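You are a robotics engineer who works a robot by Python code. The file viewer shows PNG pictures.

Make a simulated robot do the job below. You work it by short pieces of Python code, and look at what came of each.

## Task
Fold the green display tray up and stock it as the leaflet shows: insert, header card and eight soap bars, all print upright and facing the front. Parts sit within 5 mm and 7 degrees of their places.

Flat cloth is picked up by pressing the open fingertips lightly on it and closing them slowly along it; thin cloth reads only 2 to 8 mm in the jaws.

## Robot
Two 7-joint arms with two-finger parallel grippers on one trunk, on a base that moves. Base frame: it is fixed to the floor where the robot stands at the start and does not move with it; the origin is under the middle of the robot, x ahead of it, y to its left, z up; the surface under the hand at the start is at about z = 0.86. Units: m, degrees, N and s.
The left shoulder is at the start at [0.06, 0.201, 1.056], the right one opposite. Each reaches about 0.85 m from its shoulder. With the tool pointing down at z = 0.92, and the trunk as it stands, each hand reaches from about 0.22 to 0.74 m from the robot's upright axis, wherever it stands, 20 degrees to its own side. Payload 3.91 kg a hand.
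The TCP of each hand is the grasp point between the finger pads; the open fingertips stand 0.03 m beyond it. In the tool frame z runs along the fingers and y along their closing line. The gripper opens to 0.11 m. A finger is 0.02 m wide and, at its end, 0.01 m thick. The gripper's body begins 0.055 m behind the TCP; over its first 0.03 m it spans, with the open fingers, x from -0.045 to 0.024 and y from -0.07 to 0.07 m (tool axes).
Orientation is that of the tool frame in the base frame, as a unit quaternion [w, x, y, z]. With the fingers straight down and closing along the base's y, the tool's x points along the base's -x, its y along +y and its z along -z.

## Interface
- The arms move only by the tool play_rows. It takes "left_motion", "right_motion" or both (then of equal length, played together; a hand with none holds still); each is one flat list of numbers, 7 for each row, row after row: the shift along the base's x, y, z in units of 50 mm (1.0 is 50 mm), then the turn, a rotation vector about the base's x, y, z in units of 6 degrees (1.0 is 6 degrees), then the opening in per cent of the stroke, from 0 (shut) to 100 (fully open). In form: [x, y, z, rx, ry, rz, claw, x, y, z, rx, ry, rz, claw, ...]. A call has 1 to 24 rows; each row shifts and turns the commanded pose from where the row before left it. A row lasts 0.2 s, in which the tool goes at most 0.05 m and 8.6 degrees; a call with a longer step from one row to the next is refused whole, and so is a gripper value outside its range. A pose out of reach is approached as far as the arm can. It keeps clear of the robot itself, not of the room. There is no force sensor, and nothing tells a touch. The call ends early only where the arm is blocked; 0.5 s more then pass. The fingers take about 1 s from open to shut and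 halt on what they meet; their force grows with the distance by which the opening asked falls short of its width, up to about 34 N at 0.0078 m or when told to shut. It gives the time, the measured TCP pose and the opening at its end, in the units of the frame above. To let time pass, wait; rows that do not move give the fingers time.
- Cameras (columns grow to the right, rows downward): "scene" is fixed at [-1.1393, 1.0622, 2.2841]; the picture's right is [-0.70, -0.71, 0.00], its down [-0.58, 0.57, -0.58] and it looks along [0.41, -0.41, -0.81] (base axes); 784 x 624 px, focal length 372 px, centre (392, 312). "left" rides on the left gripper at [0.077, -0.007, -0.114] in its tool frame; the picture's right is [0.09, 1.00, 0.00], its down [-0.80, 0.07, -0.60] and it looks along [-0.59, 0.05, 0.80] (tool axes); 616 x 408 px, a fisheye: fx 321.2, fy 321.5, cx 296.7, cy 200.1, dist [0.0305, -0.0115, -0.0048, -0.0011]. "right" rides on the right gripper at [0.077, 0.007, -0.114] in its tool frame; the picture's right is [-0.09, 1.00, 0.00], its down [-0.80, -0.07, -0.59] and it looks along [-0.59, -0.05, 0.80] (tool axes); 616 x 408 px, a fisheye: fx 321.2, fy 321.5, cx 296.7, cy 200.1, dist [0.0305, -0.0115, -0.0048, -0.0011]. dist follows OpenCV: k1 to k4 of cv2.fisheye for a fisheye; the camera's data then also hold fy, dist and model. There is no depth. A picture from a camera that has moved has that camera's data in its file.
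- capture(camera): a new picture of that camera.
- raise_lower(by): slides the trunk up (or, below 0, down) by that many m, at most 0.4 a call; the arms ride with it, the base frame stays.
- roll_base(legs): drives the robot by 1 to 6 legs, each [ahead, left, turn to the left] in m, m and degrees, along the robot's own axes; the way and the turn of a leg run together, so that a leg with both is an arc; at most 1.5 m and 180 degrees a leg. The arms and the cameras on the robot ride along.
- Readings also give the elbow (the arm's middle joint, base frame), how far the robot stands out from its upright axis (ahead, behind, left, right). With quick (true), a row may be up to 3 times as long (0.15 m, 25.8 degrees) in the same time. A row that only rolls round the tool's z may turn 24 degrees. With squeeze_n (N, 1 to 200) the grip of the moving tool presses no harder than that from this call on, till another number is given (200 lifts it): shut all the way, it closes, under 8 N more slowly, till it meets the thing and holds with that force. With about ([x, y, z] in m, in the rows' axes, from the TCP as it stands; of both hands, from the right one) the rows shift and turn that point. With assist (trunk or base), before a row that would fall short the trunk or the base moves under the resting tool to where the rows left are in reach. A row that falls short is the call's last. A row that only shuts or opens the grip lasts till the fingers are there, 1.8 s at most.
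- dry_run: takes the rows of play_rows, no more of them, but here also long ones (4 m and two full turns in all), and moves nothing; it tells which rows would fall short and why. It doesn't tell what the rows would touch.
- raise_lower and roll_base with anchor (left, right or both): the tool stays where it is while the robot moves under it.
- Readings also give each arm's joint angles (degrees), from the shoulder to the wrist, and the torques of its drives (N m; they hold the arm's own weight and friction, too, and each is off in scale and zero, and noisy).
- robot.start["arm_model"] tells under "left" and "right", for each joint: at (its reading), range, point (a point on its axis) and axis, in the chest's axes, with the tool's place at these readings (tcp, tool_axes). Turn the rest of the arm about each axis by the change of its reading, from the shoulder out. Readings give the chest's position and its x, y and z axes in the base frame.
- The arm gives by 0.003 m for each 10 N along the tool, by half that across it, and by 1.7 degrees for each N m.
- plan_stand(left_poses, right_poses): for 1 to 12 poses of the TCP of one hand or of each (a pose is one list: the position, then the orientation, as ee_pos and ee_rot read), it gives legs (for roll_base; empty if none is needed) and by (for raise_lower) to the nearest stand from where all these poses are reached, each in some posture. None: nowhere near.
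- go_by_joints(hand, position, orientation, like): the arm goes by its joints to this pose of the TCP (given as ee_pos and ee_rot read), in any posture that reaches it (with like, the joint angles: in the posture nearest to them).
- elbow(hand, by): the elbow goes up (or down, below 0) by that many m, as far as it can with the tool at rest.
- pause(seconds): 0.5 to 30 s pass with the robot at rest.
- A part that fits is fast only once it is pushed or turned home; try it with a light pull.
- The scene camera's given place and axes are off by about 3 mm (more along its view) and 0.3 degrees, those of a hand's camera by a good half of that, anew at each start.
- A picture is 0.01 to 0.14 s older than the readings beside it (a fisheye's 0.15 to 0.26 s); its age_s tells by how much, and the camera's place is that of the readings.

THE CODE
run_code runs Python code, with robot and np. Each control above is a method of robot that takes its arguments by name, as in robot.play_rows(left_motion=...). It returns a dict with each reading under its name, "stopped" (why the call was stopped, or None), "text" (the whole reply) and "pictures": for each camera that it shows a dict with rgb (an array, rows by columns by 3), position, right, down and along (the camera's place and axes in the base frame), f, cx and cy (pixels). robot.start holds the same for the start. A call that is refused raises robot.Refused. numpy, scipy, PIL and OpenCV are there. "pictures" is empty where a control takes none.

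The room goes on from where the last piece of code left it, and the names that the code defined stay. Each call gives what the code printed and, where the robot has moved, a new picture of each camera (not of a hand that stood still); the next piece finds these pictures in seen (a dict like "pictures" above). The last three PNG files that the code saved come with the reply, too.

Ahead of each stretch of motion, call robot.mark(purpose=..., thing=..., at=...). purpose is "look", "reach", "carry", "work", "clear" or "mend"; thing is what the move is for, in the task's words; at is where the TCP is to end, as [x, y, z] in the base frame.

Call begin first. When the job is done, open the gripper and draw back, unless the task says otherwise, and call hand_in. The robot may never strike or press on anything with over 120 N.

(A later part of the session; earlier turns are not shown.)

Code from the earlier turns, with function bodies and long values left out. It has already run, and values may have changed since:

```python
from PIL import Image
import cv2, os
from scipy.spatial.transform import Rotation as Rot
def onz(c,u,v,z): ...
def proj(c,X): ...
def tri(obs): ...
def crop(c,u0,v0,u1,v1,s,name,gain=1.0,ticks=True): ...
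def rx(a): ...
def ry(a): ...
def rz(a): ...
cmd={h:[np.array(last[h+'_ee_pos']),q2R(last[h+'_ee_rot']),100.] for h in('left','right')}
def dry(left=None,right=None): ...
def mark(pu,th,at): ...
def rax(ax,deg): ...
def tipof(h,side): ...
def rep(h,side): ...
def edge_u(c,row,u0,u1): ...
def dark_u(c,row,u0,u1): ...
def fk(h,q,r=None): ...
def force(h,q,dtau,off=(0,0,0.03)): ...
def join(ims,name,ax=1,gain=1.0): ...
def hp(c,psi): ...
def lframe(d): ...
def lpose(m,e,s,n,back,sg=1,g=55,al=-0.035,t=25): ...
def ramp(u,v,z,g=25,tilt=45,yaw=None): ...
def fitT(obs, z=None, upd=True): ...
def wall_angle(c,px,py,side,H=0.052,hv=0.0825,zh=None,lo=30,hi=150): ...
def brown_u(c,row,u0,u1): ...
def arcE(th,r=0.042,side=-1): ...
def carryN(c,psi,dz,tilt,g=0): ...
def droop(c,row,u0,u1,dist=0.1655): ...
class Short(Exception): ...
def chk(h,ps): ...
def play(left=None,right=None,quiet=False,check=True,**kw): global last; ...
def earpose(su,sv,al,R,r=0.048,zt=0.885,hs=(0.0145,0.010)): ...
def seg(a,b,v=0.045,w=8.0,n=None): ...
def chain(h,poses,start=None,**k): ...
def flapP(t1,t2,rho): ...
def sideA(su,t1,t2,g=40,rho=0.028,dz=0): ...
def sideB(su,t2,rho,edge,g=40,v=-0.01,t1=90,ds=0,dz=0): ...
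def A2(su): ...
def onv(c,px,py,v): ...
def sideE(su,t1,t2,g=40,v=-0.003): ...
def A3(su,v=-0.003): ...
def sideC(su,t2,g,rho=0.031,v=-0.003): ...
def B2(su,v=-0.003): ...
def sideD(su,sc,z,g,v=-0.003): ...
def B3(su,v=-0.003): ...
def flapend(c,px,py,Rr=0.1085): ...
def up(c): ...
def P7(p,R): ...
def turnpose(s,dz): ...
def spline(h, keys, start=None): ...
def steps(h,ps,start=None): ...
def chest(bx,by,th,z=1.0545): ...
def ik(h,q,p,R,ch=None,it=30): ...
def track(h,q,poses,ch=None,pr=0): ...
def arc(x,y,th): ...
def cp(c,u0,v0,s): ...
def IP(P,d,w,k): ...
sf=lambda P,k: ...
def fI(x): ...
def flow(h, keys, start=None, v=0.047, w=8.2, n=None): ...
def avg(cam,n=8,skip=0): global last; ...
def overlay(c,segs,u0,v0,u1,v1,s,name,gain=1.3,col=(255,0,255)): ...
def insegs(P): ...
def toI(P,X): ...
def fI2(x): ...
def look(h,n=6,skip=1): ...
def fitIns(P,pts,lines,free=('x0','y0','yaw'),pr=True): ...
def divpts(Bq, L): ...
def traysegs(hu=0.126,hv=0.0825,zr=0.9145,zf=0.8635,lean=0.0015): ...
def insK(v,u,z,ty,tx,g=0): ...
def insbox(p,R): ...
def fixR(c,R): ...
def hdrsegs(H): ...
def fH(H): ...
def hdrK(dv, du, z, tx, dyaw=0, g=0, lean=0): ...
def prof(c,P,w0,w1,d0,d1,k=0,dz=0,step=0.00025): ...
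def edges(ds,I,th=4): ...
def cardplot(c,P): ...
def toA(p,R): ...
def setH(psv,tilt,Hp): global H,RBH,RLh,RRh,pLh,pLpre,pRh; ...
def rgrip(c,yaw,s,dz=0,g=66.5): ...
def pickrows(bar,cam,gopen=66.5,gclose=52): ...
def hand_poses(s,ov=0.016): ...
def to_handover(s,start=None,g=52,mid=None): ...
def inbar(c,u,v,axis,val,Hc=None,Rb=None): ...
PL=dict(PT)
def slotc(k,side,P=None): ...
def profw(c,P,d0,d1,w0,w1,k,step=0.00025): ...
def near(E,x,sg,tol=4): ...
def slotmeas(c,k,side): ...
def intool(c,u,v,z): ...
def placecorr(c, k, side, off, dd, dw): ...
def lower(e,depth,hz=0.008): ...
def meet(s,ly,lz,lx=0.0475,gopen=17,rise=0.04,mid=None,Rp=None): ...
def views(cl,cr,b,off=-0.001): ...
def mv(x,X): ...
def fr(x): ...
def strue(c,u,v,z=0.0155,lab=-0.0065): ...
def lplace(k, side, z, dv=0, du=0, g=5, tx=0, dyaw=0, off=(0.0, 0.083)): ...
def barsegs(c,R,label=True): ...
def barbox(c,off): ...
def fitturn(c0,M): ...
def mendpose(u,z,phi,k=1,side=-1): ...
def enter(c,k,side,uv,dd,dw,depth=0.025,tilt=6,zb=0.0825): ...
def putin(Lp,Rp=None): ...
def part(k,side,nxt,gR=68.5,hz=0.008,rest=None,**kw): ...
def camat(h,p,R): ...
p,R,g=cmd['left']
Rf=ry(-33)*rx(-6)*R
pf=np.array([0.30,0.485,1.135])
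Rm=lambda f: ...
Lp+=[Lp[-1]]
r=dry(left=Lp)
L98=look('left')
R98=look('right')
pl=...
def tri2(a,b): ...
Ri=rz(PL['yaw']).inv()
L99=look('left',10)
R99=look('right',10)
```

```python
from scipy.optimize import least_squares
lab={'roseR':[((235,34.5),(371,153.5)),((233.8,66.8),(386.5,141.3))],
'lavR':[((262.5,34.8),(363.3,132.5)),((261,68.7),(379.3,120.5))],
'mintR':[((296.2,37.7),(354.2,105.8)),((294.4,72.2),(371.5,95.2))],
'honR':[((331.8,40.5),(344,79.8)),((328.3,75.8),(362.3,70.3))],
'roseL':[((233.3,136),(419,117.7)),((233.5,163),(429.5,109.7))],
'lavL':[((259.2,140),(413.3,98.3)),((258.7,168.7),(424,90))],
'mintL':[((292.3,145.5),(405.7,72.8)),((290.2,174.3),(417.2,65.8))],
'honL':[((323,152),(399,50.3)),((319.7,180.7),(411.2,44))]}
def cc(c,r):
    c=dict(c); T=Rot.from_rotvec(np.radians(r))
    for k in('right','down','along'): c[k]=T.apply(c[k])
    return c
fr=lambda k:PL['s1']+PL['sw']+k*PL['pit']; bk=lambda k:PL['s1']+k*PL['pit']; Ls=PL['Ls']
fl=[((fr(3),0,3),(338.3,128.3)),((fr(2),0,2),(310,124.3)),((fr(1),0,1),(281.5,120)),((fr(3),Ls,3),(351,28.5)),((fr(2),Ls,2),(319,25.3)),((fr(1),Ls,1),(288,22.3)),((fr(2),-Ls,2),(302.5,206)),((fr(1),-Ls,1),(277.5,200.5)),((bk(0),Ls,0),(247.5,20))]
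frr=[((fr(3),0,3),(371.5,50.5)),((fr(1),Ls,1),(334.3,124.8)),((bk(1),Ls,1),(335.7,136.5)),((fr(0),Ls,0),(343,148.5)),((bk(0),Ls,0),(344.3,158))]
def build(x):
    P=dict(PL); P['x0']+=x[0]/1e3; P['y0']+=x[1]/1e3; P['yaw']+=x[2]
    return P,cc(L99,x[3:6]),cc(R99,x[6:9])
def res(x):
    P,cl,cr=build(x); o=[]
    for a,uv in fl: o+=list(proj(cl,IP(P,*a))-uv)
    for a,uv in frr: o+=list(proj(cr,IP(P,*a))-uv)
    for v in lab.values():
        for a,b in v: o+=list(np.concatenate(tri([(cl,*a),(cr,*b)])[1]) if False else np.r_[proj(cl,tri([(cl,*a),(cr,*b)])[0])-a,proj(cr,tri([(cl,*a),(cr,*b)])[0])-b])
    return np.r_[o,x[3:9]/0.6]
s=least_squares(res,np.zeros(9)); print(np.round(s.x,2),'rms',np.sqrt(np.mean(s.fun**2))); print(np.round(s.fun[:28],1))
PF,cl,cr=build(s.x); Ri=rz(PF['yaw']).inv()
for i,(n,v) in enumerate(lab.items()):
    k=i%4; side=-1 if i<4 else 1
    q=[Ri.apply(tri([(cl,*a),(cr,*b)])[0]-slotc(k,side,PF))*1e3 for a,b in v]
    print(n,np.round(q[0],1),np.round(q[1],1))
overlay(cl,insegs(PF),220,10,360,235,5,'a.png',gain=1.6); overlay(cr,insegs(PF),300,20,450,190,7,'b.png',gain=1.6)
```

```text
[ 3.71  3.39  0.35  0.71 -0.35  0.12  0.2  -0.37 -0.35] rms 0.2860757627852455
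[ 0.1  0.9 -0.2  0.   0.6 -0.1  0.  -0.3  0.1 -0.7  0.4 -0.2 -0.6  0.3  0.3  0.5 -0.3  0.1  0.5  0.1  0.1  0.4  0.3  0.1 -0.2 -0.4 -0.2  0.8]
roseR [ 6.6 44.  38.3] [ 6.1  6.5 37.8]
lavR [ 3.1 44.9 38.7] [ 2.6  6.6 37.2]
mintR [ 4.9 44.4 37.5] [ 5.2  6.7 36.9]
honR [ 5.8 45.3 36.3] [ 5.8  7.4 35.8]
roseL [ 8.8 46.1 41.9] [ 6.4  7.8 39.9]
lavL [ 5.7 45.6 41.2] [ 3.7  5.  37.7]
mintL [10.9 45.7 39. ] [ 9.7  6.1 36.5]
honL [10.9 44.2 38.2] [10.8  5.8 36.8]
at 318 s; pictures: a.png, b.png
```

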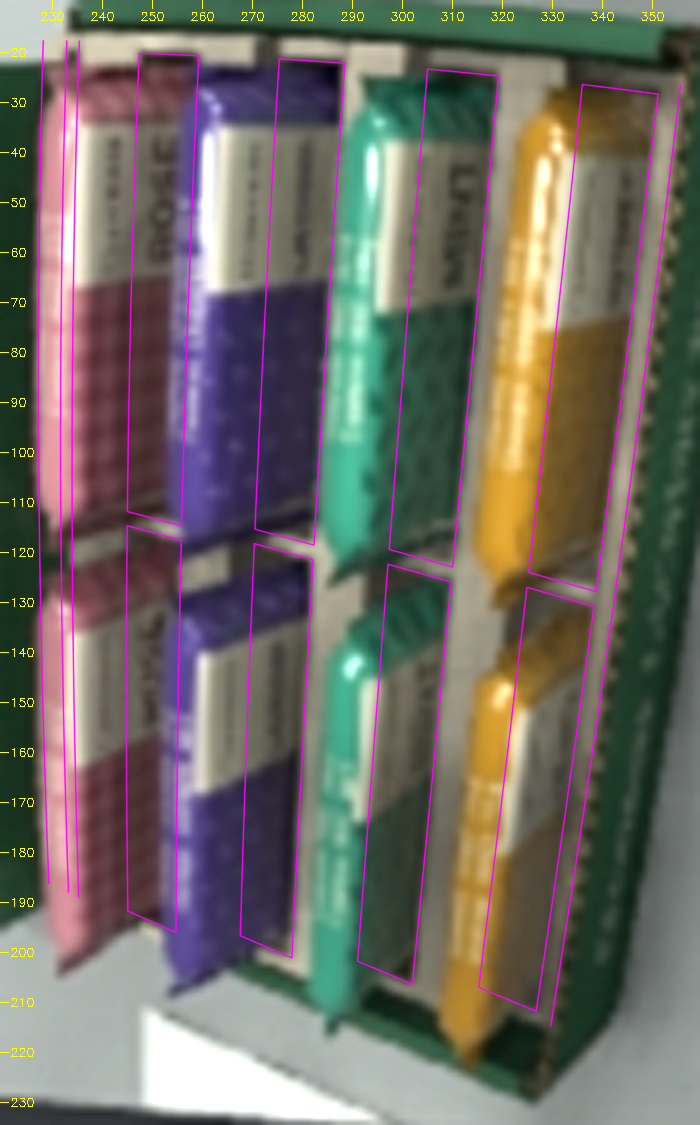

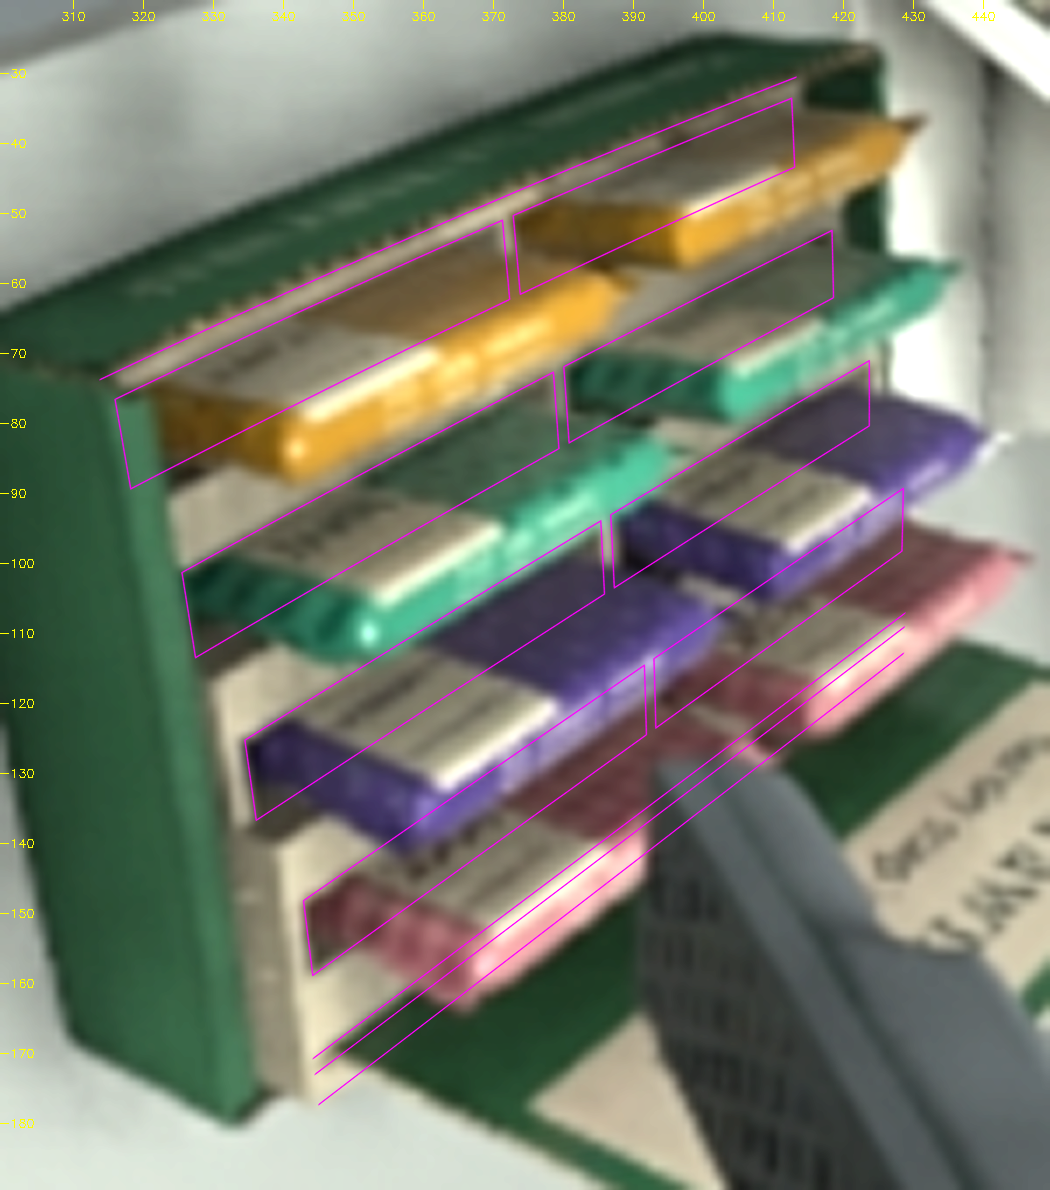

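```python
O=np.array([PF['x0'],PF['y0'],0])
for n,a,b in [('tray FL top',(326.5,230),(425.3,26.3)),('tray FR top',(357.5,15),(313.5,73.5)),('tray FR bottom',(372.5,19),(288,70.5)),('tray FL bottom',(343.5,213),(400,24.5)),('tray BR top',(234,8.5),(333,180)),('header TL',(176,221.5),(483,127.5))]:
    X,e=tri([(cl,*a),(cr,*b)]); print(n,np.round(X,4),np.round(np.abs(e).max(),1),np.round(Ri.apply(X-O)*1e3,1))
for n,uv,z in [('FL',(326.5,230),0.9145),('FR',(357.5,15),0.9145),('BR',(234,8.5),0.9145),('hTL',(176,221.5),1.0415),('hTR',(156,25.5),1.0415)]:
    print(n,np.round(Ri.apply(onz(cl,*uv,z)-O)*1e3,1))
S=robot.capture(camera='scene')['pictures']['scene']; S0=robot.start['pictures']['scene']
a=crop(S0,80,140,380,340,3,'a.png'); b=crop(S,80,140,380,340,3,'b.png'); 
Image.fromarray(np.vstack([a,b])).save('a.png')
im=cv2.resize(np.rot90(L99['rgb'][0:240,140:390],-1).copy(),None,fx=4.5,fy=4.5,interpolation=cv2.INTER_CUBIC)
Image.fromarray(np.clip(im*1.6,0,255).astype(np.uint8)).save('b.png')
im=cv2.resize(np.rot90(R99['rgb'][0:110,410:570],2).copy(),None,fx=7,fy=7,interpolation=cv2.INTER_CUBIC)
Image.fromarray(np.clip(im*1.2,0,255).astype(np.uint8)).save('c.png')
```

```text
tray FL top [0.3872 0.6811 0.9132] 0.2 [ 167.6 -137.   913.2]
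tray FR top [0.3768 0.4072 0.9094] 0.1 [167.3 137.2 909.4]
tray FR bottom [0.3803 0.4082 0.8561] 0.3 [163.9 136.1 856.1]
tray FL bottom [0.3899 0.6842 0.8565] 0.6 [ 164.9 -140.1  856.5]
tray BR top [0.5483 0.4011 0.9124] 0.1 [ -4.3 136.6 912.4]
header TL [0.544  0.6608 1.0427] 0.7 [  10.1 -122.7 1042.7]
FL [ 167.8 -136.   914.5]
FR [169.4 137.1 914.5]
BR [ -2.  136.5 914.5]
hTL [  10.1 -123.3 1041.5]
hTR [   8.7  120.  1041.5]
at 318 s; pictures: a.png, b.png, c.png
```

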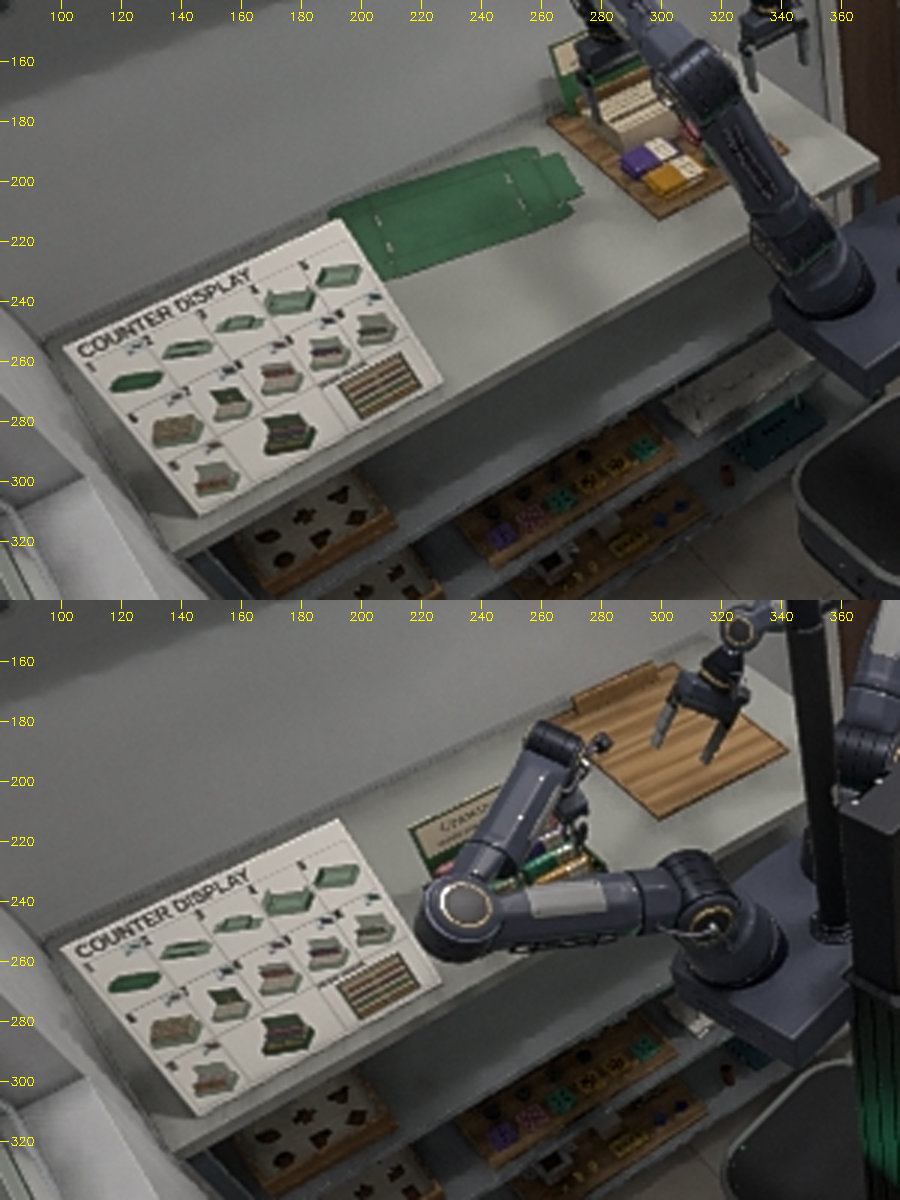

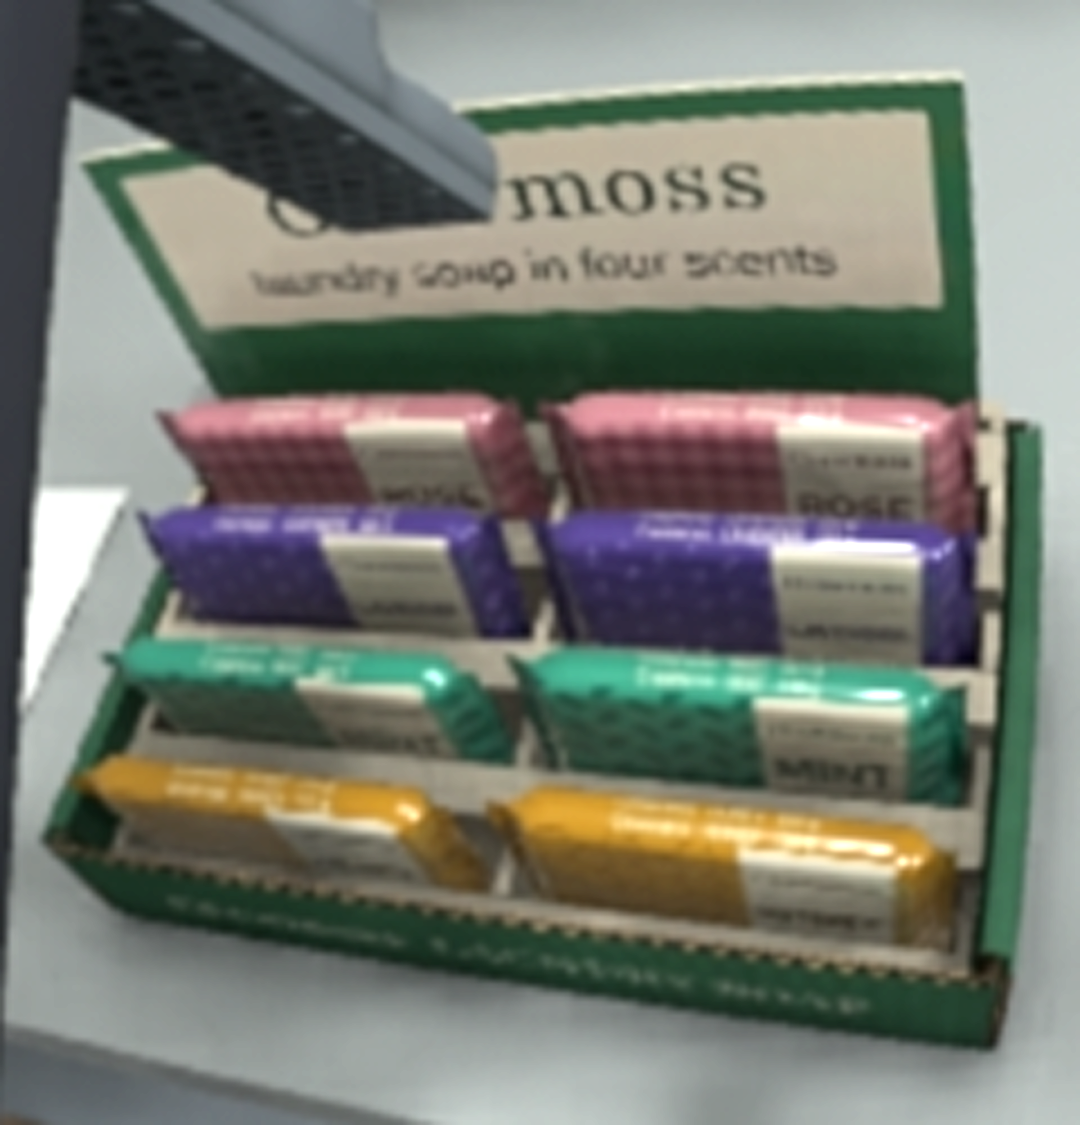

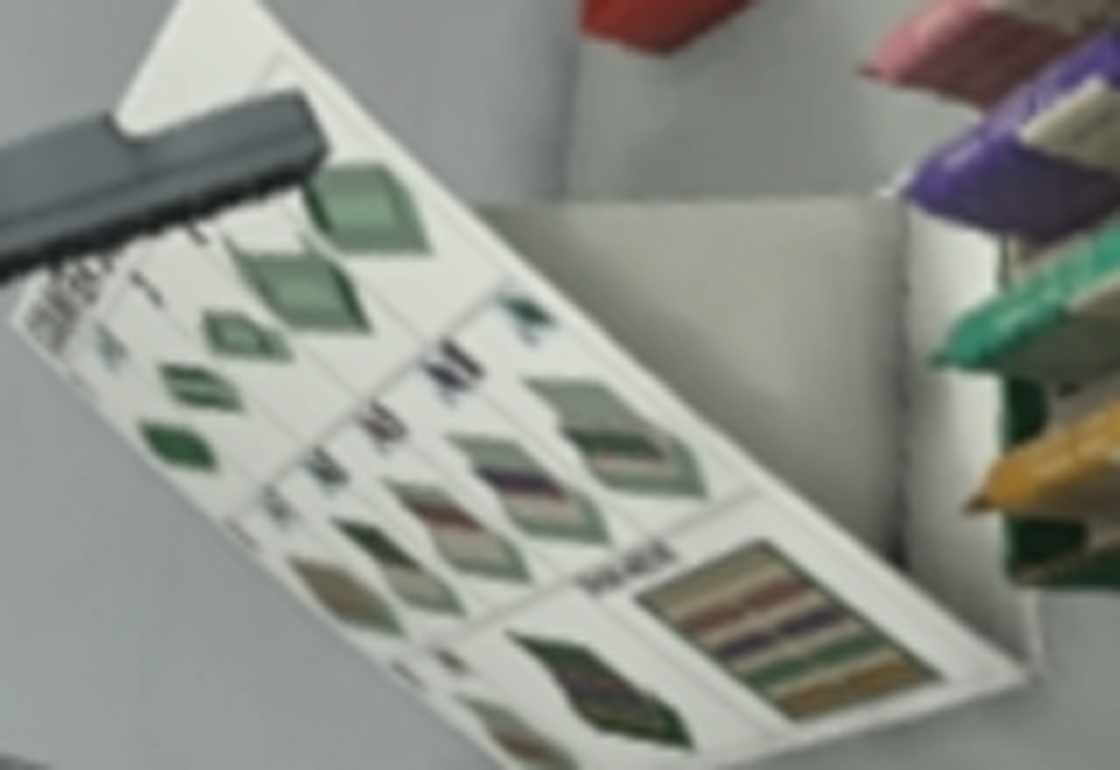

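Request:
hand_in()

```text
Handed in.
```

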